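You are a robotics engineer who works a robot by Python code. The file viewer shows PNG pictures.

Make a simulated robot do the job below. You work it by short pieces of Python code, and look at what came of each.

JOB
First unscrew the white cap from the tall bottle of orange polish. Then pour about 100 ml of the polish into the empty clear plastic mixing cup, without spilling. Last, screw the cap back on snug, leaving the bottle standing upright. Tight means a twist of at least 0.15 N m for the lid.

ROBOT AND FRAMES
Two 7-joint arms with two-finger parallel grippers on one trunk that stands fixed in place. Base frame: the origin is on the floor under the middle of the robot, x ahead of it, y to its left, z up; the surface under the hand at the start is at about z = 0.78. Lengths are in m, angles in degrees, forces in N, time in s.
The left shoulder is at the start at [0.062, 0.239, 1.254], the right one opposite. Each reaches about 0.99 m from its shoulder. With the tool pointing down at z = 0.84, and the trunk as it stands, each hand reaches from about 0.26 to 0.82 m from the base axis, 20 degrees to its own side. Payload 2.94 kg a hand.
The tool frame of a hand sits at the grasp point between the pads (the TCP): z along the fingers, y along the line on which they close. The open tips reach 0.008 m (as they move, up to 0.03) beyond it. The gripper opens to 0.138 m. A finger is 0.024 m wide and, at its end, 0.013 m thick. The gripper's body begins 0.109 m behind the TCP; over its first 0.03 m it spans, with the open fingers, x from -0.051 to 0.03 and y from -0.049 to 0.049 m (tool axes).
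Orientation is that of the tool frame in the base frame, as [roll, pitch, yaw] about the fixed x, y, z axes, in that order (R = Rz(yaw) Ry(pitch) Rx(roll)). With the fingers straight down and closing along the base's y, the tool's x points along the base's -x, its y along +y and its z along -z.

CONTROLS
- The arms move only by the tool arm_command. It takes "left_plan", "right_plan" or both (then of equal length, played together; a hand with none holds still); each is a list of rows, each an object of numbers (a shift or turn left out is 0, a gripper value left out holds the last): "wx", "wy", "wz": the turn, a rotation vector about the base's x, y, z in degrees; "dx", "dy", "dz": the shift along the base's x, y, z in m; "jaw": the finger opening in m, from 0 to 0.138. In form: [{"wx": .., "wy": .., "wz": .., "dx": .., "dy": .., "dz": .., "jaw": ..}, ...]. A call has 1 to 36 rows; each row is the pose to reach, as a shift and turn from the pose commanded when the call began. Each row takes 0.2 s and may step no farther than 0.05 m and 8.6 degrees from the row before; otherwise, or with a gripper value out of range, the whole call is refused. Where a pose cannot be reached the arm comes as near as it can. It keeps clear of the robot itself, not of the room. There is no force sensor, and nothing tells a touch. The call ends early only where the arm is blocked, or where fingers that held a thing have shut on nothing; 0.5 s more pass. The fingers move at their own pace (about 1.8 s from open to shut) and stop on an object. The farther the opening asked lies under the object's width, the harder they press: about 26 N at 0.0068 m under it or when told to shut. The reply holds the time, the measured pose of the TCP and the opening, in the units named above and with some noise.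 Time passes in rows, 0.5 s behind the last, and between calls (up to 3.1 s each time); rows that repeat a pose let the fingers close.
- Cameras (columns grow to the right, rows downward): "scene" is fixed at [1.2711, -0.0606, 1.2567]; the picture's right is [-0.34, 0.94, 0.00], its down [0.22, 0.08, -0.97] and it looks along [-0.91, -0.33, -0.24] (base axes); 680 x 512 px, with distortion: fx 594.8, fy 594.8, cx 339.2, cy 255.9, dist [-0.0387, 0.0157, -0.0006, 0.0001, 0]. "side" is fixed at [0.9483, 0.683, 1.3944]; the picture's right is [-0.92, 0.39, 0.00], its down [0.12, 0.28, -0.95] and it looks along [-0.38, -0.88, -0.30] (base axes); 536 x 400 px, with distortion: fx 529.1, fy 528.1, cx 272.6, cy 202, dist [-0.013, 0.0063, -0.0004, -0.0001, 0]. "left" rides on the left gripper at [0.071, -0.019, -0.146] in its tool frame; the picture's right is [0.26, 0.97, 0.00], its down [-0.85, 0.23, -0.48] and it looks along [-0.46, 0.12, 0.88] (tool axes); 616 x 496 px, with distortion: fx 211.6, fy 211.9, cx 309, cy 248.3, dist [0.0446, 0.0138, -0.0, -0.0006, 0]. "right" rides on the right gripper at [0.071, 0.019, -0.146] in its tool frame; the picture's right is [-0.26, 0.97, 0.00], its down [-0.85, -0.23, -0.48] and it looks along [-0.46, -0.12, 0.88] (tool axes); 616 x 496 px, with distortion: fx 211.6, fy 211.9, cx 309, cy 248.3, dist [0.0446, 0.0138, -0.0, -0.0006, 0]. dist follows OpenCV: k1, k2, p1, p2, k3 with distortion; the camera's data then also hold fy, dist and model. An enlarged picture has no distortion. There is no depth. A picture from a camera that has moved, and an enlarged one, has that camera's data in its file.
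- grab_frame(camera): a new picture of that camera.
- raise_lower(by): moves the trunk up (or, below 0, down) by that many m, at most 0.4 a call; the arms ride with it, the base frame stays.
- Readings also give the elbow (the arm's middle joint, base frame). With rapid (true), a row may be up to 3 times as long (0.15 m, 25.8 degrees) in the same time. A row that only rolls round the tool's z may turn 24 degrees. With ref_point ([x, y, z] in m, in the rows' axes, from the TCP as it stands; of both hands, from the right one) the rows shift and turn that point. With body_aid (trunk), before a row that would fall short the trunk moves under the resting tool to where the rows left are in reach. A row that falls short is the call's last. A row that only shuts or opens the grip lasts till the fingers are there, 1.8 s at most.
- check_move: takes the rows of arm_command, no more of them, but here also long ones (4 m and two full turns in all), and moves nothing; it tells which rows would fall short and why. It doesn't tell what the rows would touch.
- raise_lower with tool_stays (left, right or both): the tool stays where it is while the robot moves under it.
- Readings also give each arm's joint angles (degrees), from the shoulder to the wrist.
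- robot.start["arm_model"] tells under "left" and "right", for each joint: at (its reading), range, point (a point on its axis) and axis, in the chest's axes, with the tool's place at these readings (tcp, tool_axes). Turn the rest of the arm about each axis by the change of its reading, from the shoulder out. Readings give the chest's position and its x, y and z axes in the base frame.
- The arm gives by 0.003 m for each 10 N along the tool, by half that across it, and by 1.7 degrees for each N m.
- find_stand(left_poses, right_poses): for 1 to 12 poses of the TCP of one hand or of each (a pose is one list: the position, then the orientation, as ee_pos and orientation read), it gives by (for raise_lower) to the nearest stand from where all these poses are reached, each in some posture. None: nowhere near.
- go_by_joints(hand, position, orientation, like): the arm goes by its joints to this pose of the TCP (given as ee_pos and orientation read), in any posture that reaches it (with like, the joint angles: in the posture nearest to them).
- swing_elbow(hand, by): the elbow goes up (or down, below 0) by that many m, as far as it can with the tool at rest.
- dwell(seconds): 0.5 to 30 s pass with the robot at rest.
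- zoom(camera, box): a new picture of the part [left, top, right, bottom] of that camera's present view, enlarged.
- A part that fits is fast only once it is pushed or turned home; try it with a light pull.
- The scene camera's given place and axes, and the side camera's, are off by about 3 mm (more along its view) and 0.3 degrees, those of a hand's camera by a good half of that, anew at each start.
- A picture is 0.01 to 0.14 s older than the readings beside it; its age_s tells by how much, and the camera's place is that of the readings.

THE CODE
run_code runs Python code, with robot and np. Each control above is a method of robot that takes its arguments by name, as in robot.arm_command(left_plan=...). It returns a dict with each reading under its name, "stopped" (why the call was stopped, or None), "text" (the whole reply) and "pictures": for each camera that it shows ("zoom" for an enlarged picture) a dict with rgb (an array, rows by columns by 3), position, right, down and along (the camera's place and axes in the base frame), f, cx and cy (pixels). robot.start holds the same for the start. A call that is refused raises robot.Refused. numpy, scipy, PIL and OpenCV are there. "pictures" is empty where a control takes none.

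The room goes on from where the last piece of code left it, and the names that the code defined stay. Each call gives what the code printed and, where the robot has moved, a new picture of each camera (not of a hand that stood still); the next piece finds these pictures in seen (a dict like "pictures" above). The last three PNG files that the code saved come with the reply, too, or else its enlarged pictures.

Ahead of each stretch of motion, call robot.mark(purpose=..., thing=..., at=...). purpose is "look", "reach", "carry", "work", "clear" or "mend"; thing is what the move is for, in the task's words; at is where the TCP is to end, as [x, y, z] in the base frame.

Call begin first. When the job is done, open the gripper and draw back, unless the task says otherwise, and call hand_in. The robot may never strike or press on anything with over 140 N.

Request:
begin()

```text
The code runs in /workdir/runs/start0.
time_s: 0.0
left_ee_pos: [0.6396, -0.0914, 1.2994]
left_orientation: [179.9, 0.0, -179.9]
left_gripper_width: 0.1383
left_joint angles: [121.5, 8.7, -56.9, 31.2, 94.5, -115.2, 53.2]
left_elbow: [0.374, 0.0986, 1.4077]
right_ee_pos: [0.3799, -0.4176, 1.1317]
right_orientation: [-180.0, 0.0, 180.0]
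right_gripper_width: 0.1382
right_joint angles: [36.4, 114.3, -13.7, 133.1, 120.6, -88.2, 43.7]
right_elbow: [0.0638, -0.5881, 1.3842]
trunk travel left (down, up): [-0.395, 0.339]
chest position: [0.021, -0.0005, 1.2244]
chest axes: [[0.9983, 0.0, -0.059], [0.0, 1.0, 0.0004], [0.059, -0.0004, 0.9983]]
at 0 s; pictures: scene, right, left, side
```

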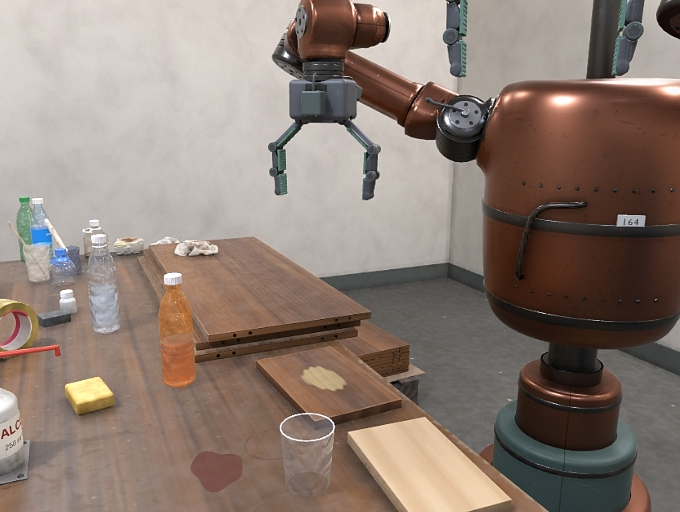

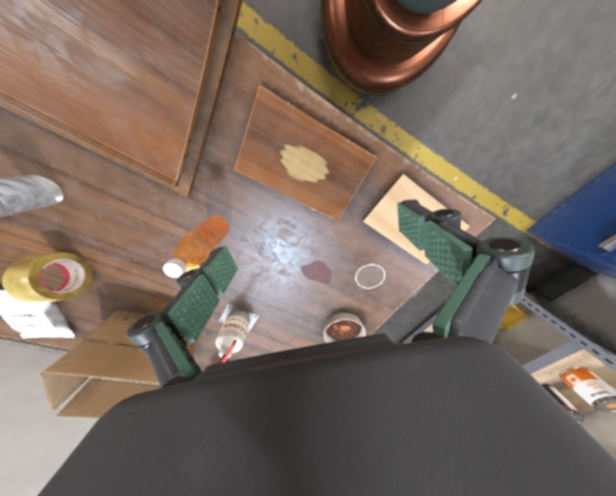

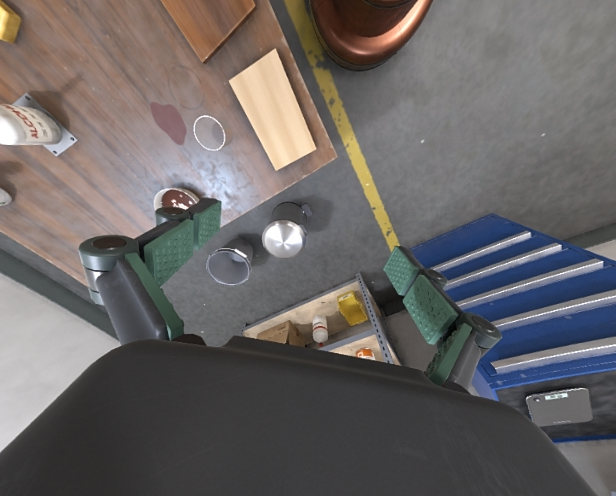

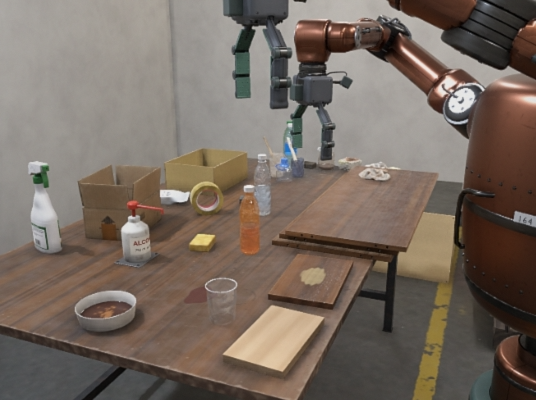

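```python
import json
print({k:(v if k not in('pictures',) else None) for k,v in robot.start.items()})
for c,p in robot.start['pictures'].items():
    print(c,{k:v for k,v in p.items() if k!='rgb'})
z1=robot.zoom(camera='scene',box=[120,262,240,402])
z2=robot.zoom(camera='scene',box=[250,400,362,512])
z3=robot.zoom(camera='side',box=[205,175,295,265])
print(z1['text'])
print({k:v for k,v in z1['pictures']['zoom'].items() if k!='rgb'})
```

```text
{'stopped': None, 'text': 'time_s: 0.0\nleft_ee_pos: [0.6396, -0.0914, 1.2994]\nleft_orientation: [179.9, 0.0, -179.9]\nleft_gripper_width: 0.1383\nleft_joint angles: [121.5, 8.7, -56.9, 31.2, 94.5, -115.2, 53.2]\nleft_elbow: [0.374, 0.0986, 1.4077]\nright_ee_pos: [0.3799, -0.4176, 1.1317]\nright_orientation: [-180.0, 0.0, 180.0]\nright_gripper_width: 0.1382\nright_joint angles: [36.4, 114.3, -13.7, 133.1, 120.6, -88.2, 43.7]\nright_elbow: [0.0638, -0.5881, 1.3842]\ntrunk travel left (down, up): [-0.395, 0.339]\nchest position: [0.021, -0.0005, 1.2244]\nchest axes: [[0.9983, 0.0, -0.059], [0.0, 1.0, 0.0004], [0.059, -0.0004, 0.9983]]', 'time_s': 0.0, 'left_ee_pos': [0.6396, -0.0914, 1.2994], 'left_orientation': [179.9, 0.0, -179.9], 'left_gripper_width': 0.1383, 'left_joint angles': [121.5, 8.7, -56.9, 31.2, 94.5, -115.2, 53.2], 'left_elbow': [0.374, 0.0986, 1.4077], 'right_ee_pos': [0.3799, -0.4176, 1.1317], 'right_orientation': [-180.0, 0.0, 180.0], 'right_gripper_width': 0.1382, 'right_joint angles': [36.4, 114.3, -13.7, 133.1, 120.6, -88.2, 43.7], 'right_elbow': [0.0638, -0.5881, 1.3842], 'trunk travel left (down, up)': [-0.395, 0.339], 'chest position': [0.021, -0.0005, 1.2244], 'chest axes': [[0.9983, 0.0, -0.059], [0.0, 1.0, 0.0004], [0.059, -0.0004, 0.9983]], 'pictures': None, 'arm_model': {'left': {'at': [121.52, 8.68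, -56.92, 31.24, 94.48, -115.17, 53.15], 'range': [[-66.0, 170.0], [-23.0, 147.0], [-147.0, 147.0], [2.0, 144.0], [-164.0, 164.0], [-115.0, 115.0], [-172.0, 172.0]], 'point': [[0.0196, 0.1755, 0.0001], [0.0383, 0.2396, 0.0318], [0.1329, 0.2066, 0.0824], [0.3415, 0.1007, 0.2049], [0.4232, 0.0405, 0.2591], [0.5971, -0.0901, 0.3695], [0.6004, -0.0901, 0.3146]], 'axis': [[0.0001, -0.9555, -0.2951], [-0.5231, -0.2515, 0.8143], [-0.8429, 0.2939, -0.4507], [0.3695, -0.2925, -0.882], [-0.5179, 0.7233, -0.4569], [-0.798, -0.6008, -0.0466], [-0.0587, 0.0005, 0.9983]], 'slides': [False, False, False, False, False, False, False], 'tcp': [0.6122, -0.0902, 0.113], 'tool_axes': [[-0.9983, -0.0015, -0.0587], [-0.0014, 1.0, -0.0006], [0.0587, -0.0005, -0.9983]]}, 'right': {'at': [36.41, 114.34, -13.67, 133.1, 120.57, -88.22, 43.7], 'range': [[-66.0, 170.0], [-23.0, 147.0], [-147.0, 147.0], [2.0, 144.0], [-164.0, 164.0], [-115.0, 115.0], [-172.0, 172.0]], 'point': [[0.0196, -0.1744, 0.0002], [0.0326, -0.2471, 0.0043], [0.0243, -0.3502, 0.048], [0.0341, -0.5881, 0.1621], [0.1323, -0.5311, 0.1805], [0.3474, -0.4161, 0.1859], [0.3506, -0.4161, 0.1309]], 'axis': [[-0.0001, -0.9552, 0.2959], [-0.8047, -0.1756, -0.5672], [-0.074, -0.9182, 0.3893], [-0.3823, 0.3866, 0.8393], [0.7231, 0.6907, 0.0111], [0.6898, -0.7228, 0.0412], [0.059, -0.0005, -0.9983]], 'slides': [False, False, False, False, False, False, False], 'tcp': [0.3625, -0.4162, -0.0707], 'tool_axes': [[-0.9983, -0.0002, -0.059], [-0.0001, 1.0, -0.0006], [0.059, -0.0005, -0.9983]]}}}
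scene {'position': array([ 1.2711, -0.0606,  1.2567]), 'right': array([-0.3413,  0.94  ,  0.    ]), 'down': array([ 0.2213,  0.0803, -0.9719]), 'along': array([-0.9135, -0.3317, -0.2354]), 'f': 594.8, 'cx': 339.2, 'cy': 255.9, 'fy': 594.8, 'dist': array([-0.0387,  0.0157, -0.0006,  0.0001,  0.    ]), 'model': 'radial', 'age_s': 0.062}
right {'position': array([ 0.3096, -0.3976,  1.2767]), 'right': array([2.621e-01, 9.650e-01, 6.000e-04]), 'down': array([ 0.849 , -0.2309,  0.4753]), 'along': array([ 0.4588, -0.124 , -0.8799]), 'f': 211.6, 'cx': 309.0, 'cy': 248.3, 'fy': 211.9, 'dist': array([ 0.0446,  0.0138, -0.    , -0.0006,  0.    ]), 'model': 'radial', 'age_s': 0.037}
left {'position': array([ 0.569 , -0.1114,  1.446 ]), 'right': array([-0.2628,  0.9649,  0.0017]), 'down': array([0.8493, 0.2305, 0.475 ]), 'along': array([ 0.4579,  0.1262, -0.88  ]), 'f': 211.6, 'cx': 309.0, 'cy': 248.3, 'fy': 211.9, 'dist': array([ 0.0446,  0.0138, -0.    , -0.0006,  0.    ]), 'model': 'radial', 'age_s': 0.041}
side {'position': array([0.9483, 0.683 , 1.3944]), 'right': array([-0.9188,  0.3948,  0.    ]), 'down': array([ 0.1197,  0.2785, -0.953 ]), 'along': array([-0.3762, -0.8756, -0.3031]), 'f': 529.1, 'cx': 272.6, 'cy': 202.0, 'fy': 528.1, 'dist': array([-0.013 ,  0.0063, -0.0004, -0.0001,  0.    ]), 'model': 'radial', 'age_s': 0.08}
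3.64 times; it has an f, cx and cy of its own
{'position': array([ 1.2711, -0.0606,  1.2567]), 'right': array([-0.3413,  0.94  ,  0.    ]), 'down': array([ 0.2213,  0.0803, -0.9719]), 'along': array([-0.9135, -0.3317, -0.2354]), 'f': 2162.5, 'cx': 921.9, 'cy': -22.5, 'age_s': 0.062}
at 0 s; pictures: 002_zoom.png, 003_zoom.png, 004_zoom.png
```

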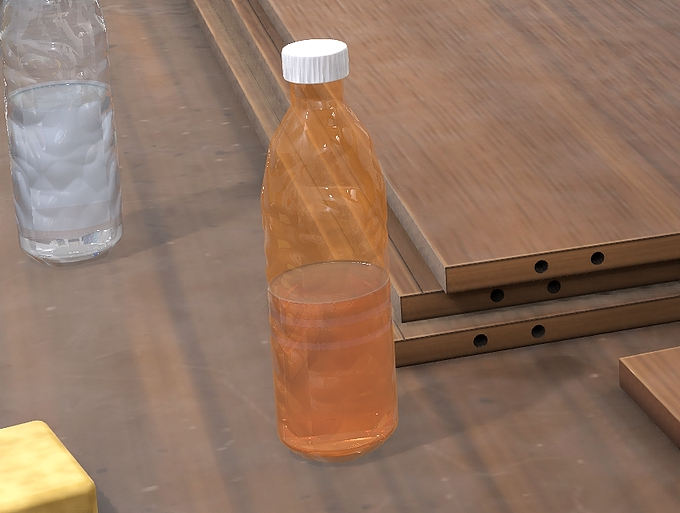

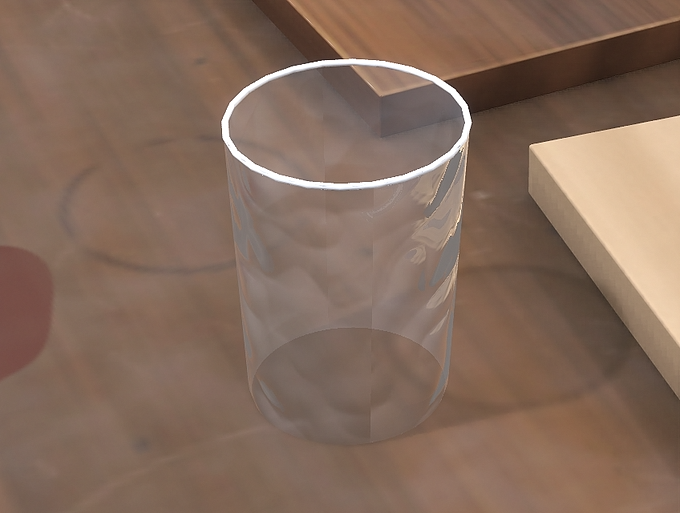

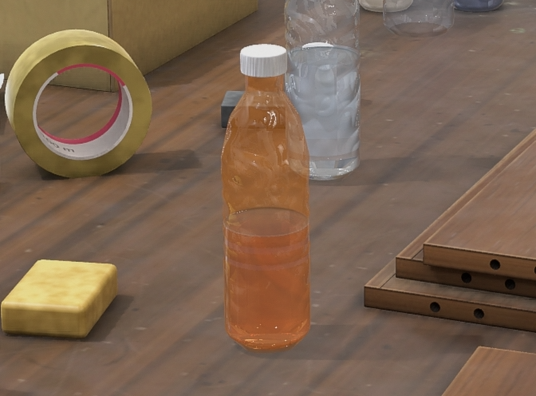

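```python
import cv2
from PIL import Image, ImageDraw
from scipy.spatial.transform import Rotation as Rot
from scipy.optimize import least_squares
def ray(p,u,v):
    fy=p.get('fy',p['f'])
    if 'dist' in p:
        K=np.array([[p['f'],0,p['cx']],[0,fy,p['cy']],[0,0,1.]])
        x,y=cv2.undistortPoints(np.array([[[u,v]]],float),K,np.array(p['dist'],float))[0,0]
    else:
        x,y=(u-p['cx'])/p['f'],(v-p['cy'])/fy
    d=x*np.array(p['right'])+y*np.array(p['down'])+np.array(p['along'])
    return np.array(p['position'],float),d/np.linalg.norm(d)
def proj(p,P):
    P=np.atleast_2d(np.array(P,float))-np.array(p['position'])
    z=P@np.array(p['along']); x=P@np.array(p['right'])/z; y=P@np.array(p['down'])/z
    if 'dist' in p:
        k1,k2,p1,p2,k3=p['dist']; r2=x*x+y*y; s=1+k1*r2+k2*r2**2
        x,y=x*s+2*p1*x*y+p2*(r2+2*x*x), y*s+p1*(r2+2*y*y)+2*p2*x*y
    return np.stack([p['cx']+p['f']*x,p['cy']+p.get('fy',p['f'])*y],1)
def tri(*rs):
    A=np.zeros((3,3));b=np.zeros(3)
    for o,d in rs:
        M=np.eye(3)-np.outer(d,d);A+=M;b+=M@o
    P=np.linalg.solve(A,b)
    return P,[float(np.linalg.norm(np.cross(P-o,d))) for o,d in rs]
def onz(p,u,v,z):
    o,d=ray(p,u,v);return o+d*(z-o[2])/d[2]
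def Z(cam,box): return robot.zoom(camera=cam,box=[int(b) for b in box])['pictures']['zoom']
np.set_printoptions(precision=4,suppress=True)
pb=z1['pictures']['zoom'];pc=z2['pictures']['zoom'];sb=z3['pictures']['zoom']
S=robot.start['pictures']
print('cap top',tri(ray(pb,314.5,47.5),ray(sb,263,50.5)))
print('liquid',tri(ray(pb,329.5,282),ray(sb,267,221)))
print('bottom',tri(ray(pb,338,437),ray(sb,268,337)))
sc=Z('side',[175,265,268,335])
rb=Z('right',[145,195,255,295])
lc=Z('left',[160,90,260,175])
```

```text
cap top (array([ 0.4411, -0.6679,  0.9828]), [0.0006040250599291266, 0.0006040250599292277])
liquid (array([ 0.4392, -0.67  ,  0.8641]), [6.602252977675923e-05, 6.60225297768568e-05])
bottom (array([ 0.439 , -0.6714,  0.7811]), [0.0007026435161698401, 0.0007026435161698025])
at 0 s; pictures: 005_zoom.png, 006_zoom.png, 007_zoom.png
```

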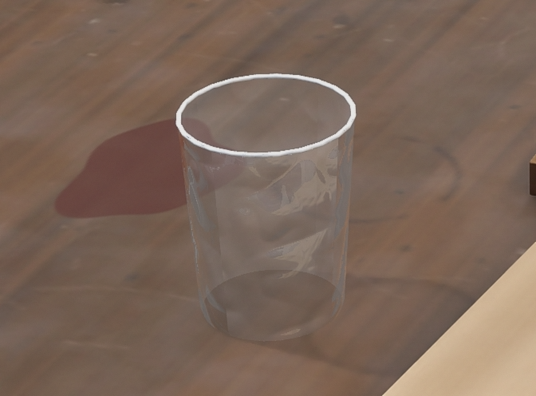

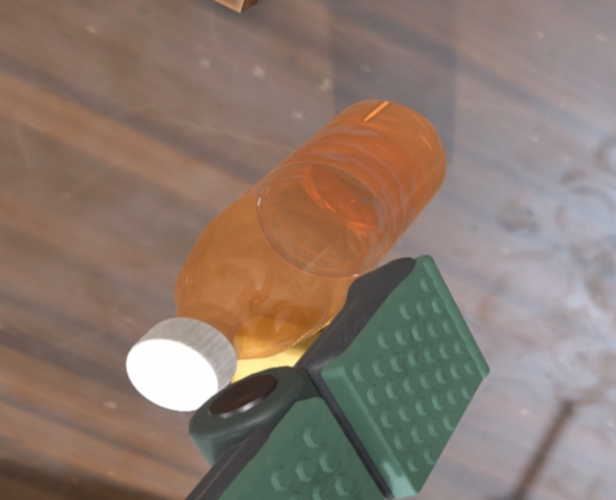

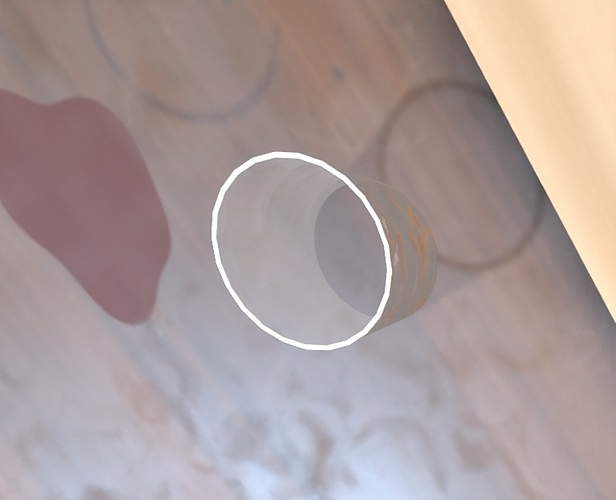

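```python
print('cap top',tri(ray(pb,314.5,47.5),ray(sb,263,50.5),ray(rb,173,374)))
print('cap top',tri(ray(pb,314.5,47.5),ray(rb,173,374)))
print('cap top',tri(ray(sb,263,50.5),ray(rb,173,374)))
print('liq',tri(ray(pb,329.5,282),ray(sb,267,221),ray(rb,322,218)))
rc=Z('right',[325,235,415,315])
print('cup rim',tri(ray(pc,347,124),ray(sc,266,114.5),ray(lc,301.5,251)))
print('cup bottom',tri(ray(pc,349,386),ray(sc,273,304),ray(lc,374,250)))
def rimpts(p,thr=200):
    im=p['rgb'].astype(int); m=(im.min(2)>thr)&((im.max(2)-im.min(2))<35)
    v,u=np.nonzero(m); return u,v
def fit_circle(views,x0):
    R=[]
    for p,(u,v) in views:
        idx=np.linspace(0,len(u)-1,min(200,len(u))).astype(int)
        o=np.array(p['position']); D=np.array([ray(p,u[i],v[i])[1] for i in idx]); R.append((o,D))
    def f(x):
        out=[]
        for o,D in R:
            P=o+D*((x[2]-o[2])/D[:,2])[:,None]
            out.append(np.hypot(P[:,0]-x[0],P[:,1]-x[1])-x[3])
        return np.concatenate(out)
    r=least_squares(f,x0,loss='soft_l1',f_scale=0.001); return r.x,np.median(np.abs(r.fun))
c0=tri(ray(pc,347,124),ray(sc,266,114.5),ray(lc,301.5,251))[0]
views=[]
for p in (pc,sc,lc,rc):
    u,v=rimpts(p,185)
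    k=[i for i in range(0,len(u)) if abs(np.linalg.norm(onz(p,u[i],v[i],c0[2])[:2]-c0[:2])-0.038)<0.008]
    print(len(k)); views.append((p,(u[k],v[k])))
print(fit_circle(views,[*c0,0.038]))
print(fit_circle(views[:2],[*c0,0.038]))
print(fit_circle(views[2:],[*c0,0.038]))
# widths
def width(p,u1,u2,v,P):
    return abs(u2-u1)/p['f']*((np.array(P)-p['position'])@p['along'])/np.sqrt(1+(((u1+u2)/2-p['cx'])/p['f'])**2)
print('cap',width(pb,281.5,349,60,[.44,-.668,.975]),width(sb,240,287,60,[.44,-.668,.975]))
print('body',width(pb,268,390,282,[.44,-.668,.864]),width(sb,224,310,221,[.44,-.668,.864]))
print('cupb',width(pc,252,446,386,[.55,-.28,.78]))
zz=Z('scene',[150,265,200,335]); zy=Z('scene',[150,325,210,395])
```

```text
cap top (array([ 0.4433, -0.6648,  0.9835]), [0.0015949571610383109, 0.0009565127445632332, 0.001065195567355295])
cap top (array([ 0.4439, -0.6649,  0.9836]), [0.0012393003885246654, 0.0012393003885245338])
cap top (array([ 0.443 , -0.663 ,  0.9838]), [9.951204775012995e-05, 9.95120477500033e-05])
liq (array([ 0.4423, -0.6658,  0.8657]), [0.0016140039474573113, 0.001404462424474827, 0.0011026503699507197])
cup rim (array([ 0.6349, -0.3363,  0.8624]), [0.0014008212125726218, 0.0008077762937962242, 0.0009275776407073638])
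cup bottom (array([ 0.635 , -0.3368,  0.7778]), [0.0015767447583200417, 0.0012515149399264364, 0.001225591154003851])
3525
1470
3154
2592
(array([ 0.6362, -0.3359,  0.8637,  0.0342]), np.float64(0.0007768065904935027))
(array([ 0.6354, -0.3361,  0.8633,  0.0343]), np.float64(0.0009303512826016568))
(array([ 0.6357, -0.336 ,  0.865 ,  0.0339]), np.float64(0.0005260166286864612))
cap 0.03086503065291084 0.030379568058017233
body 0.05729876623105451 0.056837652703216265
cupb 0.060889533082457245
at 0 s; pictures: 008_zoom.png, 009_zoom.png, 010_zoom.png
```

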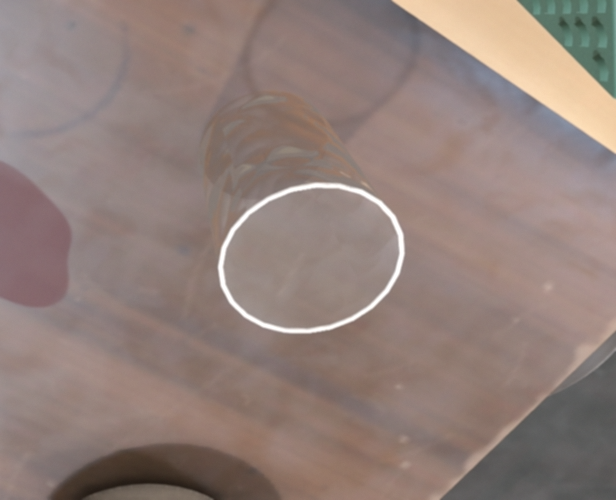

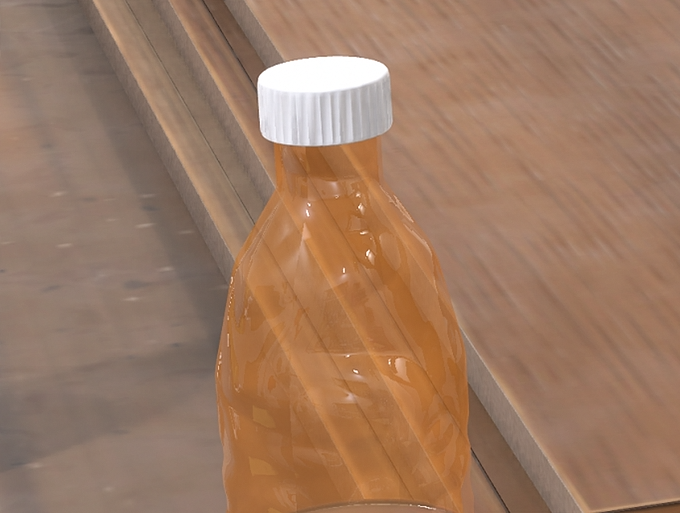

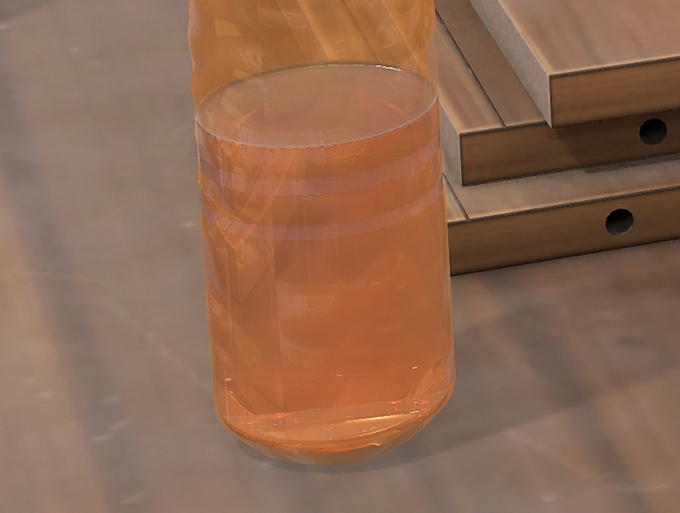

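```python
sp=S['scene'];sd=S['side'];rr=S['right'];ll=S['left']
print('walnut board',[tri(ray(sp,*a),ray(rr,*b))[0] for a,b in [((257,361),(234,169)),((336,342),(260,85)),((402,400),(376,156)),((313,422),(339,220))]])
print('light board',[tri(ray(sd,*a),ray(ll,*b))[0] for a,b in [((271,306),(229,81)),((324,316),(275,49)),((283,371),(316,149)),((223,353),(277,169))]])
print('stack top corner',tri(ray(pb,446,266),ray(sb,424,243)),'bottom corner',onz(sb,364,305,0.777),'other',tri(ray(sp,371,312),ray(sd,408,248))[0])
print('sponge',tri(ray(sp,89,389),ray(sd,202,239))[0])
print('alcohol',onz(sd,136,259,0.777),'nozzle',tri(ray(sp,58,348),ray(sd,163,210))[0])
print('clear bottle',tri(ray(sp,99,236),ray(sd,262,155))[0])
print('bowl',onz(sd,106,306,0.82))
# bottle profile from zoom zz (scene)
B0=np.array([0.4433,-0.6650])
def prof(p,uL,uR,v,B):
    o,d=ray(p,(uL+uR)/2,v); t=((B-o[:2])@d[:2])/(d[:2]@d[:2]); P=o+t*d
    return P[2],width(p,uL,uR,v,P)/2
for a in [(258,390,75),(260,393,128),(275,381,150),(275,382,180),(250,415,235),(232,445,280),(220,464,340),(216,469,390),(222,472,480)]:
    print(a,prof(zz,*a,B0))
for a in [(194,438,105),(203,445,230),(213,455,395),(245,425,432)]:
    print(a,prof(zy,*a,B0))
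AM=robot.start['arm_model']
def fk(side,q,st):
    m=AM[side]; R=np.eye(3); t=np.zeros(3); pts=[]
    for i in range(7):
        a=np.array(m['axis'][i]);a/=np.linalg.norm(a);p=np.array(m['point'][i])
        pts.append(R@p+t)
        Ri=Rot.from_rotvec(a*np.radians(q[i]-m['at'][i])).as_matrix()
        t=t+R@(p-Ri@p); R=R@Ri
    C=np.array(st['chest axes']).T; c=np.array(st['chest position'])
    return c+C@(R@np.array(m['tcp'])+t), C@R@np.array(m['tool_axes']).T, np.array([c+C@p for p in pts])
for s in('left','right'):
    print(fk(s,robot.start[s+'_joint angles'],robot.start))
```

```text
walnut board [array([ 0.3338, -0.5686,  0.7949]), array([ 0.2188, -0.4559,  0.8062]), array([ 0.3879, -0.2719,  0.7912]), array([ 0.5069, -0.378 ,  0.7931])]
light board [array([ 0.5208, -0.3211,  0.7946]), array([ 0.4369, -0.2237,  0.8007]), array([ 0.6005, -0.0808,  0.7978]), array([ 0.6824, -0.1761,  0.7993])]
stack top corner (array([ 0.3192, -0.6818,  0.8268]), [0.0003000571554015729, 0.0003000571554015005]) bottom corner [ 0.3542 -0.7056  0.777 ] other [ 0.0607 -0.4247  0.823 ]
sponge [ 0.5565 -0.7689  0.8039]
alcohol [ 0.757  -0.7576  0.777 ] nozzle [ 0.683  -0.6911  0.9375]
clear bottle [ 0.2778 -0.97    0.9982]
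bowl [ 0.8749 -0.4223  0.82  ]
(258, 390, 75) (np.float64(0.9839573653029108), np.float64(0.014951284858880767))
(260, 393, 128) (np.float64(0.9710049680279796), np.float64(0.015110784332301985))
(275, 381, 150) (np.float64(0.9655975574030211), np.float64(0.012059233091461357))
(275, 382, 180) (np.float64(0.9582320870174689), np.float64(0.01219280704516747))
(250, 415, 235) (np.float64(0.9446047258155976), np.float64(0.018865505923213403))
(232, 445, 280) (np.float64(0.9333337411226743), np.float64(0.02442941437547501))
(220, 464, 340) (np.float64(0.9183085989307799), np.float64(0.028085517352889496))
(216, 469, 390) (np.float64(0.9057654280862667), np.float64(0.029200140247555576))
(222, 472, 480) (np.float64(0.8829292547642249), np.float64(0.029007946634296854))
(194, 438, 105) (np.float64(0.8665152009206707), np.float64(0.028555467560609595))
(203, 445, 230) (np.float64(0.833973791853464), np.float64(0.02854082262374512))
(213, 455, 395) (np.float64(0.7903052262656081), np.float64(0.028833228318566374))
(245, 425, 432) (np.float64(0.7804374723516305), np.float64(0.02149215252721568))
(array([ 0.6389, -0.0904,  1.301 ]), array([[-1.0001, -0.003 , -0.0014],
       [-0.0031,  1.    , -0.0006],
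       [ 0.0014, -0.0006, -1.0001]]), array([[ 0.0406,  0.175 ,  1.2234],
       [ 0.0611,  0.2391,  1.254 ],
       [ 0.1586,  0.2061,  1.2989],
       [ 0.3741,  0.1003,  1.4088],
       [ 0.4589,  0.0402,  1.4581],
       [ 0.6392, -0.0903,  1.5579],
       [ 0.6392, -0.0903,  1.5029]]))
(array([ 0.3786, -0.4164,  1.1319]), array([[-1.0001, -0.0002, -0.0009],
       [-0.0003,  1.    ,  0.0011],
       [ 0.0009,  0.001 , -1.0001]]), array([[ 0.0406, -0.1749,  1.2234],
       [ 0.0538, -0.2476,  1.2267],
       [ 0.0481, -0.3507,  1.2707],
       [ 0.0648, -0.5888,  1.3838],
       [ 0.1639, -0.5318,  1.3963],
       [ 0.3789, -0.4167,  1.3889],
       [ 0.3788, -0.4167,  1.3338]]))
at 0 s; pictures: none, as the robot has not moved
```

```python
g1=Z('scene',[220,0,450,210]); g2=Z('side',[190,0,400,175]); g3=Z('side',[215,178,285,228])
```

```text
at 0 s; pictures: 011_zoom.png, 012_zoom.png, 013_zoom.png
```

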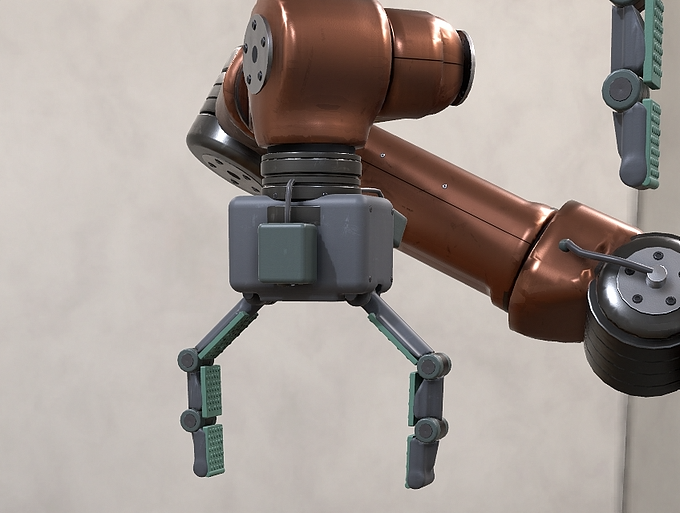

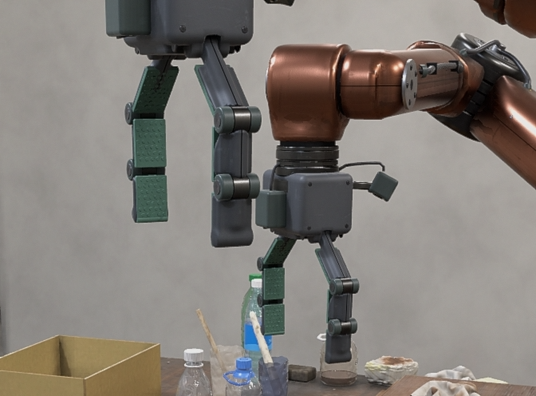

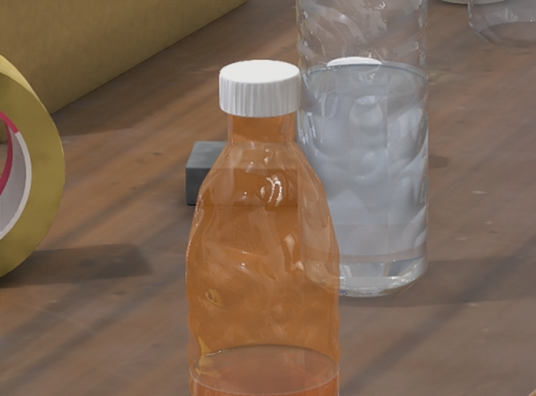

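```python
def Rside(az,roll=0):
    a=np.radians(az); z=np.array([np.cos(a),np.sin(a),0]); x=np.array([0,0,1.]); y=np.cross(z,x)
    return np.stack([x,y,z],1)@Rot.from_euler('z',roll,degrees=True).as_matrix()
def Rdown(yaw): return Rot.from_euler('xyz',[180,0,yaw],degrees=True).as_matrix()
def eul(R): return Rot.from_matrix(R).as_euler('xyz',degrees=True)
def Rof(st,s): return Rot.from_euler('xyz',st[s+'_orientation'],degrees=True).as_matrix()
def ik(side,P,R,q0,st,w=0.002):
    lo,hi=np.array(AM[side]['range']).T
    def f(q):
        p,Rr,_=fk(side,q,st)
        return np.r_[(p-P)*10,Rot.from_matrix(Rr@R.T).as_rotvec()*3,w*np.radians(q-q0)*10]
    r=least_squares(f,np.clip(q0,lo+.01,hi-.01),bounds=(lo,hi))
    return r.x,np.linalg.norm(r.fun[:3])/10,np.degrees(np.linalg.norm(r.fun[3:6])/3)
st=robot.start
rng=np.random.default_rng(0)
az=-45
G=np.r_[B0,0.885]-0.013*Rside(az)[:,2]
lo,hi=np.array(AM['right']['range']).T
sols=[]
for i in range(40):
    q,e,ea=ik('right',G,Rside(az),rng.uniform(lo,hi),st)
    if e<1e-3: sols.append(q)
np.set_printoptions(precision=3,suppress=True,linewidth=200)
for q in sorted(sols,key=lambda q:(q[5]>0,q[1])): print(q.round(0),fk('right',q,st)[2][3])
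```

```text
[  3. -14.  45. 112.  -1. -12. 172.] [ 0.058 -0.181  0.854]
[  3. -14.  45. 112.  -1. -12. 172.] [ 0.058 -0.181  0.854]
[   0.  -12.   42.  109.  -15.   -9. -172.] [ 0.045 -0.192  0.852]
[  -4.   -8.   40.  102.  -60.   -4. -121.] [ 0.018 -0.219  0.849]
[ 77.   9. 147. 119.  41. -85.  66.] [ 0.413 -0.241  1.102]
[ 77.   9. 147. 119.  41. -85.  66.] [ 0.413 -0.241  1.102]
[-21.  55. -16. 101. -61. -63. -57.] [-0.061 -0.547  1.017]
[  6.  83. -67. 105. -41. -89. -34.] [ 0.069 -0.616  1.147]
[ 19.  85. -84. 106. -37. -93. -28.] [ 0.103 -0.616  1.168]
[ 29.  86. -98. 107. -34. -96. -25.] [ 0.127 -0.613  1.18 ]
[170. 144. 136.  96. -52. -78. -39.] [ 0.019 -0.582  1.12 ]
[166. 147. 143.  96. -55. -75. -41.] [ 0.002 -0.574  1.106]
[  24.  -20.   84.  102. -102.   30. -101.] [ 0.16  -0.139  0.883]
[  48.  -18.  116.  102. -110.   50. -110.] [ 0.27  -0.131  0.942]
[ 10. -17.  65. 101. -98.  18. -95.] [ 0.092 -0.167  0.86 ]
[  -7.   -4.   46.  103. -125.    4.  -50.] [-0.007 -0.244  0.851]
[  67.   -4.  145.  102. -122.   71. -123.] [ 0.368 -0.178  1.027]
[  68.   -3.  147.  102. -123.   73. -124.] [ 0.373 -0.184  1.035]
[ -11.   -0.   45.  109. -164.    9.   -6.] [-0.03  -0.267  0.855]
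[ -11.   -0.   45.  109. -164.    9.   -6.] [-0.031 -0.267  0.855]
[ -11.   -0.   45.  109. -164.    9.   -6.] [-0.031 -0.267  0.855]
[-15.   6.  38. 115. 164.  16.  31.] [-0.058 -0.304  0.864]
[-21.  21.  23. 119. 138.  33.  68.] [-0.095 -0.393  0.902]
[-22.  23.  22. 119. 137.  34.  70.] [-0.097 -0.401  0.907]
[  57.   83. -115.  117.  158.  103.  148.] [ 0.203 -0.593  1.216]
[ 27.  87. -77. 119. 150.  96. 135.] [ 0.127 -0.614  1.187]
at 0 s; pictures: none, as the robot has not moved
```

```python
CMD={'left':[np.array([0.6396,-0.0914,1.2994]),Rof(st,'left')],'right':[np.array([0.3799,-0.4176,1.1317]),Rof(st,'right')]}
def row(s,P,R,jaw=None):
    d=np.array(P)-CMD[s][0]; w=np.degrees(Rot.from_matrix(R@CMD[s][1].T).as_rotvec())
    r=dict(dx=float(d[0]),dy=float(d[1]),dz=float(d[2]),wx=float(w[0]),wy=float(w[1]),wz=float(w[2]))
    if jaw is not None: r['jaw']=float(jaw)
    return r
for az in(-45,-35):
    G=np.r_[B0,0.885]-0.013*Rside(az)[:,2]
    pre=G-0.10*Rside(az)[:,2]+[0,0,0.03]
    rows=[row('right',pre,Rside(az)),row('right',G,Rside(az)),row('right',G+[0,0,0.06],Rside(az)),row('right',[0.48,-0.28,0.95],Rside(30)),row('right',[0.62,-0.44,0.90],Rside(0,-92))]
    r=robot.check_move(right_plan=rows);print(r)
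r=robot.check_move(left_plan=[row('left',[0.49,-0.27,1.15],Rdown(80)),row('left',[0.49,-0.27,1.06],Rdown(0))]);print(r)
```

```text
{'stopped': None, 'text': 'right hand would fall short: row 1, 2, 3, 4, 5 (row 1: joint 1, 4 at its end (1 is at the shoulder); short by 0.136 m and 74.0 degrees; another posture of the arm reaches the last pose; with body_aid the robot looks for a place from which the rows are in reach)', 'right hand would fall short': 'row 1, 2, 3, 4, 5 (row 1: joint 1, 4 at its end (1 is at the shoulder); short by 0.136 m and 74.0 degrees; another posture of the arm reaches the last pose; with body_aid the robot looks for a place from which the rows are in reach)', 'pictures': {}}
{'stopped': None, 'text': 'right hand would fall short: row 1, 2, 3, 4, 5 (row 1: joint 1, 4 at its end (1 is at the shoulder); short by 0.18 m and 98.0 degrees; another posture of the arm reaches the last pose; with body_aid the robot looks for a place from which the rows are in reach)', 'right hand would fall short': 'row 1, 2, 3, 4, 5 (row 1: joint 1, 4 at its end (1 is at the shoulder); short by 0.18 m and 98.0 degrees; another posture of the arm reaches the last pose; with body_aid the robot looks for a place from which the rows are in reach)', 'pictures': {}}
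{'stopped': None, 'text': 'left hand would fall short: row 2 (row 2: joint 5, 7 at its end (1 is at the shoulder); short by 0.023 m and 70.0 degrees; another posture of the arm reaches the last pose; with body_aid the robot looks for a place from which the rows are in reach)', 'left hand would fall short': 'row 2 (row 2: joint 5, 7 at its end (1 is at the shoulder); short by 0.023 m and 70.0 degrees; another posture of the arm reaches the last pose; with body_aid the robot looks for a place from which the rows are in reach)', 'pictures': {}}
at 0 s; pictures: scene, side
```

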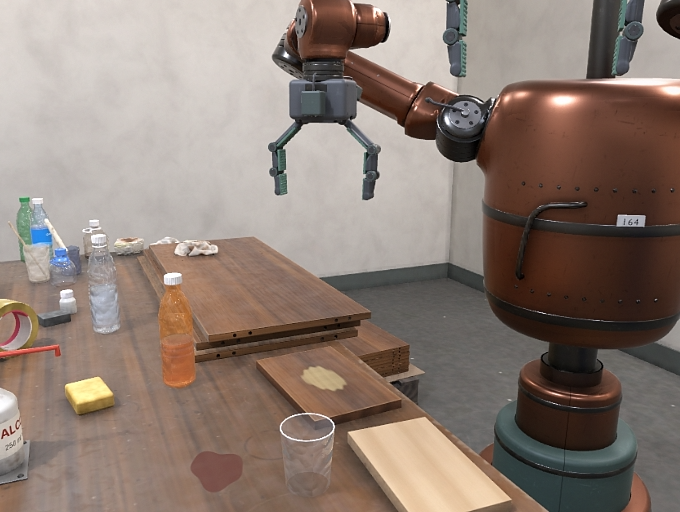

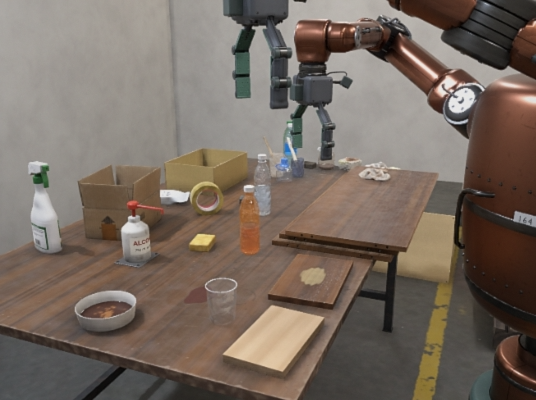

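```python
from scipy.spatial.transform import Slerp
def track(side,q,poses,st,n=10,verbose=True):
    p0,R0,_=fk(side,q,st)
    for P,R in poses:
        sl=Slerp([0,1],Rot.from_matrix([R0,R]))
        for t in np.linspace(0,1,n+1)[1:]:
            q,e,ea=ik(side,p0+(np.array(P)-p0)*t,sl(t).as_matrix(),q,st)
        p0,R0=np.array(P),R
        if verbose: print('  ',q.round(0),'err %.4f %.1f'%(e,ea),'elbow',fk(side,q,st)[2][3],'wrist',fk(side,q,st)[2][5])
    return q
q0=np.array(st['right_joint angles'])
az=-45
G=np.r_[B0,0.885]-0.013*Rside(az)[:,2]; pre=G-0.085*Rside(az)[:,2]+[0,0,0.03]
for name,g in(('A',[-5,72,-45,115,-50,-78,-45]),('B',[-20,45,-5,125,130,55,100])):
    q,e,ea=ik('right',pre,Rside(az),np.array(g,float),st);print(name,q.round(0),e)
    seq=[(G,Rside(az)),(G+[0,0,.06],Rside(az)),([0.48,-0.28,0.95],Rside(25)),([0.62,-0.44,0.90],Rside(0,-92))]
    track('right',q,seq,st)
    rows=[]
    for t in np.linspace(0,1,9)[1:]:
        p,R,pts=fk('right',q0+(q-q0)*t,st);print('     ',p,R[:,2],R[:,0],pts[3]); rows.append(row('right',p,R))
    print(robot.check_move(right_plan=rows+[row('right',*s) for s in seq])['text'])
for w in(-100,-170,100):
    print(w,robot.check_move(left_plan=[dict(dx=-0.15,dy=-0.18,dz=-0.2),dict(dx=-0.15,dy=-0.18,dz=-0.2,wz=w)])['text'])
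track('left',np.array(st['left_joint angles']),[([0.49,-0.27,1.1],Rdown(180)),([0.49,-0.27,1.1],Rdown(80)),([0.49,-0.27,1.1],Rdown(0))],st)
```

```text
A [-17.  77. -44. 118. -51. -92. -47.] 4.675901903854827e-06
   [ -9.  75. -44. 103. -48. -81. -42.] err 0.0000 0.0 elbow [ 0.017 -0.605  1.107] wrist [ 0.252 -0.474  0.885]
   [-13.  83. -39. 112. -43. -83. -44.] err 0.0000 0.0 elbow [ 0.018 -0.618  1.16 ] wrist [ 0.252 -0.474  0.945]
   [  5.  82. -52. 118. -94. -43. -26.] err 0.0000 0.0 elbow [ 0.074 -0.616  1.148] wrist [ 0.247 -0.389  0.95 ]
   [  16.   73.  -55.   94.  -75.  -47. -122.] err 0.0000 0.0 elbow [ 0.121 -0.594  1.096] wrist [ 0.363 -0.44   0.9  ]
      [ 0.421 -0.492  1.09 ] [ 0.069 -0.201 -0.977] [-0.984 -0.175 -0.034] [ 0.082 -0.6    1.354]
      [ 0.448 -0.562  1.053] [ 0.126 -0.403 -0.907] [-0.935 -0.354  0.027] [ 0.092 -0.609  1.321]
      [ 0.462 -0.619  1.022] [ 0.18  -0.585 -0.791] [-0.847 -0.502  0.178] [ 0.095 -0.616  1.285]
      [ 0.463 -0.66   0.995] [ 0.245 -0.73  -0.639] [-0.713 -0.582  0.391] [ 0.089 -0.621  1.248]
      [ 0.455 -0.679  0.973] [ 0.33  -0.821 -0.465] [-0.537 -0.569  0.623] [ 0.075 -0.623  1.212]
      [ 0.438 -0.675  0.952] [ 0.441 -0.849 -0.29 ] [-0.336 -0.456  0.824] [ 0.053 -0.622  1.178]
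      [ 0.412 -0.646  0.933] [ 0.571 -0.811 -0.131] [-0.144 -0.256  0.956] [ 0.025 -0.617  1.148]
      [ 0.374 -0.596  0.915] [ 0.707 -0.707  0.   ] [0. 0. 1.] [-0.009 -0.608  1.123]
every row is in reach
B [-33.  47.   2. 134. 130.  65.  92.] 5.669011345974221e-06
   [-24.  49.   2. 119. 133.  59.  96.] err 0.0000 0.0 elbow [-0.082 -0.527  1.001] wrist [ 0.252 -0.474  0.885]
   [-27.  54.   8. 126. 142.  62.  91.] err 0.0000 0.0 elbow [-0.085 -0.549  1.034] wrist [ 0.252 -0.474  0.945]
   [-20.  62. -11. 137. 126.  15. 103.] err 0.0000 0.0 elbow [-0.04  -0.575  1.054] wrist [ 0.247 -0.389  0.95 ]
   [  9.  71. -38. 114. 127.  43.  26.] err 0.0000 0.0 elbow [ 0.098 -0.594  1.085] wrist [ 0.363 -0.44   0.9  ]
      [ 0.42  -0.327  1.08 ] [ 0.084  0.365 -0.927] [-0.993  0.113 -0.045] [ 0.092 -0.605  1.334]
      [ 0.455 -0.253  1.062] [ 0.197  0.668 -0.717] [-0.955  0.298  0.015] [ 0.103 -0.616  1.277]
      [ 0.491 -0.215  1.067] [ 0.371  0.828 -0.42 ] [-0.857  0.479  0.188] [ 0.097 -0.621  1.216]
      [ 0.528 -0.226  1.078] [ 0.599  0.792 -0.119] [-0.686  0.585  0.433] [ 0.073 -0.617  1.157]
      [ 0.554 -0.287  1.073] [0.828 0.552 0.1  ] [-0.461  0.567  0.683] [ 0.035 -0.605  1.104]
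      [ 0.548 -0.386  1.041] [0.971 0.157 0.184] [-0.234  0.426  0.874] [-0.016 -0.583  1.061]
      [ 0.491 -0.499  0.984] [ 0.944 -0.302  0.132] [-0.068  0.212  0.975] [-0.075 -0.552  1.031]
      [ 0.374 -0.596  0.915] [ 0.707 -0.707  0.   ] [0. 0. 1.] [-0.137 -0.51   1.016]
right hand would fall short: row 7, 8, 9 (row 7: joint 3, 6 at its end (1 is at the shoulder); short by 0.023 m and 54.0 degrees; another posture of the arm reaches the last pose; with body_aid the robot looks for a place from which the rows are in reach)
-100 every row is in reach
-170 every row is in reach
100 every row is in reach
   [ 107.   -1.  -62.   67.   93. -100.   90.] err 0.0000 0.0 elbow [0.395 0.071 1.297] wrist [ 0.49  -0.27   1.357]
   [ 106.   -1.  -61.   67.   92. -101.  -10.] err 0.0000 0.0 elbow [0.395 0.07  1.292] wrist [ 0.49  -0.27   1.357]
   [ 106.   -1.  -60.   67.   91. -101.  -90.] err 0.0000 0.0 elbow [0.395 0.07  1.29 ] wrist [ 0.49  -0.27   1.357]
at 0 s; pictures: scene, side
```

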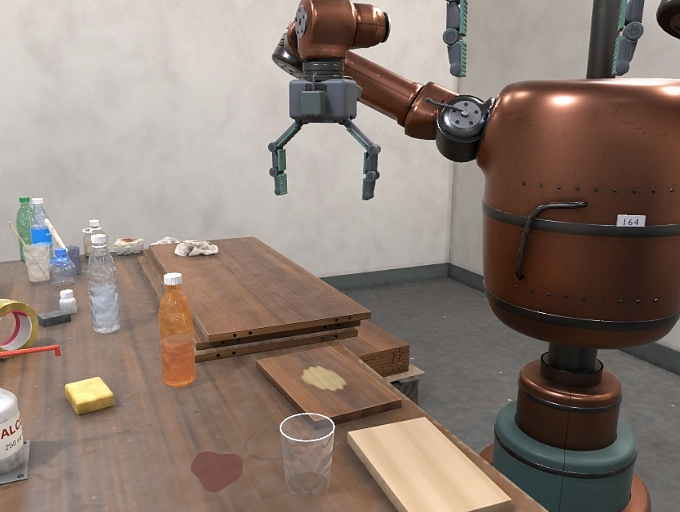

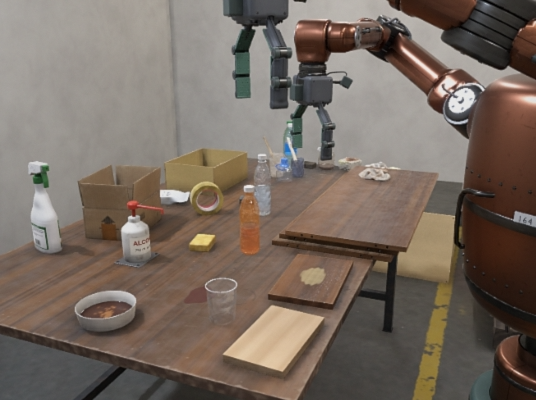

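```python
az=-48
RG=Rside(az); G=np.r_[B0,0.885]-0.013*RG[:,2]; pre=G-0.085*RG[:,2]+[0,0,0.015]
q1,e,ea=ik('right',pre,RG,np.array([-14,77,-44,118,-51,-92,-47.]),st);print(q1,e)
def handpts(w=0.10):
    P=[]
    for s in(-1,1):
        for z in(0.024,0,-0.03,-0.06):
            P+= [[0,s*(w/2+0.008),z]]
    P+=[[-.05,-.05,-.11],[-.05,.05,-.11],[.03,-.05,-.11],[.03,.05,-.11],[.085,.02,-.146]]
    return np.array(P)
def dbottle(X):
    dr=np.maximum(np.hypot(X[:,0]-B0[0],X[:,1]-B0[1])-0.029,0); dz=np.maximum(X[:,2]-0.984,0); return np.hypot(dr,dz)
T=np.linspace(0,1,17)
def qpath(c,T):
    c=c.reshape(2,7); return q0+np.outer(T,q1-q0)+np.outer(np.sin(np.pi*T),c[0])+np.outer(np.sin(2*np.pi*T),c[1])
HP=handpts()
def cost(c):
    Q=qpath(c,T);F=[fk('right',q,st) for q in Q]
    P=np.array([f[0] for f in F]);out=[np.diff(P,axis=0).ravel()*10,np.radians(np.diff(Q,axis=0)).ravel()*0.7]
    out.append(np.concatenate([Rot.from_matrix(F[i+1][1]@F[i][1].T).as_rotvec() for i in range(len(T)-1)])*1.5)
    X=np.concatenate([f[0]+HP@f[1].T for f in F])
    out.append(np.maximum(0.055-dbottle(X),0)*60); out.append(np.maximum(0.845-X[:,2],0)*60)
    out.append(np.maximum(Q[:,3]-137,0)*0.2);out.append(np.maximum(-108-Q[:,5],0)*0.2)
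    return np.concatenate(out)
r=least_squares(cost,np.zeros(14),max_nfev=30,x_scale=10)
Q=qpath(r.x,np.linspace(0,1,121))
for q in Q[::12]:
    p,R,pts=fk('right',q,st);print(q.round(0),p,R[:,2],dbottle(p+HP@R.T).min().round(3))
def ang(R1,R2): return np.degrees(Rot.from_matrix(R1@R2.T).magnitude())
def resample(path,dmax=0.04,amax=8.0,n=None,ramp=0.15):
    s=np.r_[0,np.cumsum([max(np.linalg.norm(path[i+1][0]-path[i][0])/dmax,ang(path[i+1][1],path[i][1])/amax,1e-7) for i in range(len(path)-1)])]
    if n is None: n=max(1,int(np.ceil(s[-1]/(1-ramp))))
    t=np.linspace(0,1,1001); v=np.minimum(1,np.minimum(t,1-t)/max(ramp,1e-6)+0.1); c=np.r_[0,np.cumsum((v[1:]+v[:-1])/2)]; c/=c[-1]
    ss=np.clip(np.interp(np.arange(1,n+1)/n,t,c)*s[-1],0,s[-1])
    P=np.array([p[0] for p in path]); sl=Slerp(s,Rot.from_matrix([p[1] for p in path]))
    return [(np.array([np.interp(x,s,P[:,k]) for k in range(3)]),sl(x).as_matrix()) for x in ss]
path=[fk('right',q,st)[:2] for q in Q]; path[0]=tuple(CMD['right']); path[-1]=(pre,RG)
poses1=resample(path,amax=8.3,ramp=0.1)
rows=[row('right',*p,jaw=0.10) for p in poses1];print(len(rows))
WK=np.array([0.48,-0.29,0.935])-0.013*Rside(24)[:,2]
print(robot.check_move(right_plan=rows+[row('right',G,RG),row('right',G+[0,0,.05],RG),row('right',WK,Rside(24)),row('right',[0.665,-0.43,0.93],Rside(24,-50)),row('right',[0.665,-0.43,0.89],Rside(24,-95))])['text'])
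```

```text
[-13.547  72.797 -45.547 115.63  -50.345 -94.433 -49.197] 1.5595987348336157e-06
[ 36. 114. -14. 133. 121. -88.  44.] [ 0.379 -0.416  1.132] [-0.001  0.001 -1.   ] 0.212
[ 28. 110.  -9. 133. 111. -94.  34.] [ 0.385 -0.455  1.108] [-0.028 -0.13  -0.991] 0.167
[ 20. 106.  -7. 133.  98. -99.  24.] [ 0.392 -0.5    1.081] [-0.031 -0.28  -0.96 ] 0.121
[  12.  100.   -6.  134.   79. -103.   13.] [ 0.4   -0.549  1.054] [ 0.007 -0.455 -0.891] 0.079
[   5.   94.   -9.  136.   56. -106.    2.] [ 0.406 -0.591  1.031] [ 0.092 -0.631 -0.77 ] 0.059
[  -2.   88.  -13.  137.   30. -108.  -10.] [ 0.408 -0.613  1.018] [ 0.212 -0.77  -0.602] 0.055
[  -7.   83.  -20.  138.    5. -108.  -20.] [ 0.403 -0.614  1.012] [ 0.339 -0.844 -0.415] 0.054
[ -10.   78.  -27.  136.  -17. -106.  -30.] [ 0.395 -0.603  1.004] [ 0.447 -0.861 -0.241] 0.054
[ -12.   75.  -34.  131.  -33. -103.  -38.] [ 0.388 -0.591  0.983] [ 0.532 -0.84  -0.11 ] 0.055
[-13.  74. -40. 124. -43. -99. -44.] [ 0.384 -0.587  0.947] [ 0.603 -0.797 -0.032] 0.063
[-14.  73. -46. 116. -50. -94. -49.] [ 0.378 -0.592  0.9  ] [ 0.669 -0.743 -0.   ] 0.065
21
every row is in reach
at 0 s; pictures: scene, side
```

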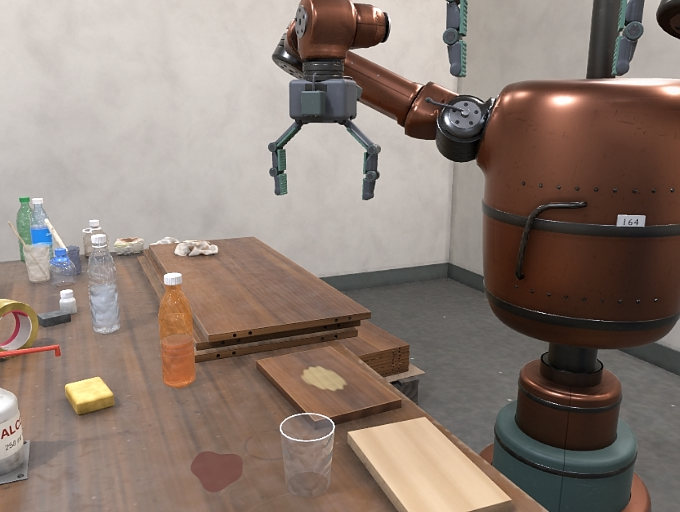

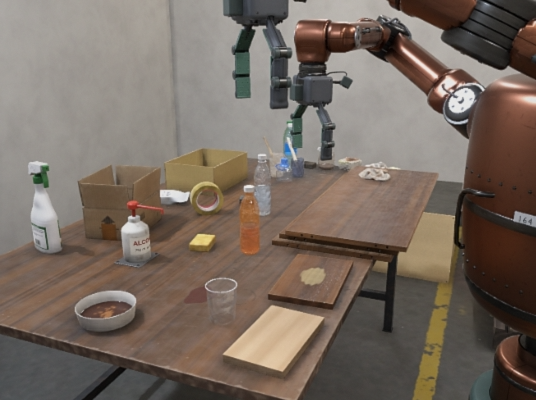

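```python
LAST={}
def go(left=None,right=None,**kw):
    a={}
    for s,pl in(('left',left),('right',right)):
        if pl: a[s+'_plan']=[row(s,*p) for p in pl]
    r=robot.arm_command(**a,**kw)
    for s,pl in(('left',left),('right',right)):
        if pl:
            if r['stopped']: CMD[s]=[np.array(r[s+'_ee_pos']),Rof(r,s)]
            else: CMD[s]=[np.array(pl[-1][0],float),pl[-1][1]]
    LAST.clear();LAST.update(r); rep(r); return r
def rep(r):
    print('t',r['time_s'],'stopped',r['stopped'],'chest',r.get('chest position'))
    for s in('left','right'):
        print(' ',s,r[s+'_ee_pos'],r[s+'_orientation'],'w',r[s+'_gripper_width'],'err mm',((np.array(r[s+'_ee_pos'])-CMD[s][0])*1000).round(1),'deg',np.degrees(Rot.from_matrix(Rof(r,s)@CMD[s][1].T).as_rotvec()).round(2),'q',r[s+'_joint angles'])
robot.mark(purpose='reach',thing='tall bottle of orange polish',at=G.tolist())
r=go(right=[(p[0],p[1],0.10) for p in poses1])
print(r['text'])
```

```text
t 4.8 stopped None chest [0.021, -0.0006, 1.2244]
  left [0.6393, -0.0914, 1.2994] [179.9, 0.0, -179.9] w 0.1383 err mm [-0.3  0.   0. ] deg [0. 0. 0.] q [121.5, 8.8, -56.9, 31.5, 94.5, -115.2, 53.3]
  right [0.3757, -0.592, 0.9] [-133.3, -89.9, -94.6] w 0.0999 err mm [-2.   0.2  0. ] deg [ 0.1  -0.01  0.1 ] q [7.3, 82.0, -74.9, 118.0, -41.3, -105.6, -37.5]
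time_s: 4.8
left_ee_pos: [0.6393, -0.0914, 1.2994]
left_orientation: [179.9, 0.0, -179.9]
left_gripper_width: 0.1383
left_joint angles: [121.5, 8.8, -56.9, 31.5, 94.5, -115.2, 53.3]
left_elbow: [0.373, 0.1002, 1.4081]
right_ee_pos: [0.3757, -0.592, 0.9]
right_orientation: [-133.3, -89.9, -94.6]
right_gripper_width: 0.0999
right_joint angles: [7.3, 82.0, -74.9, 118.0, -41.3, -105.6, -37.5]
right_elbow: [0.0726, -0.614, 1.144]
right joints allow a turn about the tool's z of: [240.0, -150.0]
trunk travel left (down, up): [-0.395, 0.339]
chest position: [0.021, -0.0006, 1.2244]
chest axes: [[0.9983, 0.0, -0.059], [0.0, 1.0, 0.0005], [0.059, -0.0005, 0.9983]]
at 5 s; pictures: scene, right, side
```

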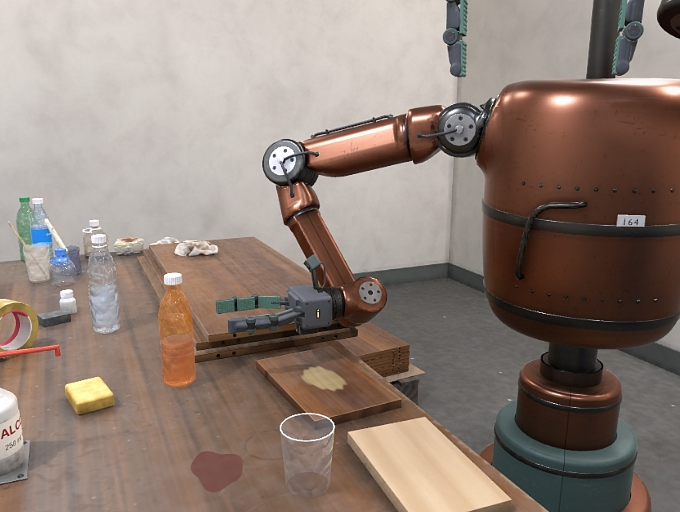

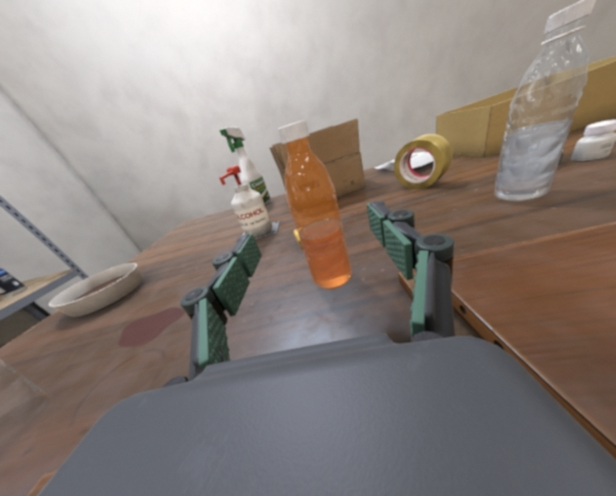

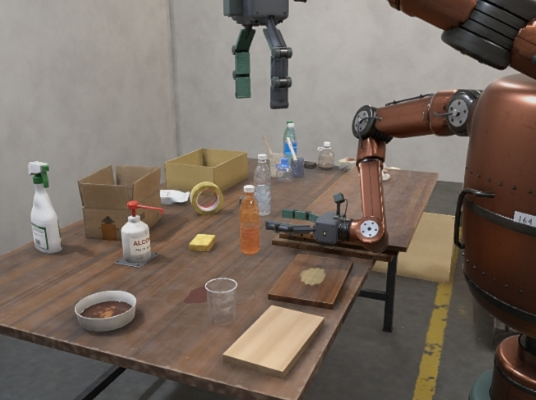

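```python
def circle(C,r,R=np.eye(3),n=48):
    t=np.linspace(0,2*np.pi,n); return np.array(C)+np.stack([r*np.cos(t),r*np.sin(t),0*t],1)@R.T
def overlay(p,curves,name,col=(0,255,255),dots=True):
    im=Image.fromarray(p['rgb'].astype(np.uint8));d=ImageDraw.Draw(im)
    for c in curves:
        uv=proj(p,c)
        for u,v in uv: d.point((round(u),round(v)),fill=col)
    im.save(name)
h1=Z('right',[240,110,390,300]); h2=Z('right',[250,105,350,185])
cur=[circle([*B0,z],r) for z,r in((0.9835,.015),(0.971,.015),(0.865,.0285),(0.79,.0285),(0.905,.0285))]
overlay(h1,cur,'a.png');overlay(h2,cur,'b.png',(255,0,0))
```

```text
at 5 s; pictures: a.png, b.png
```

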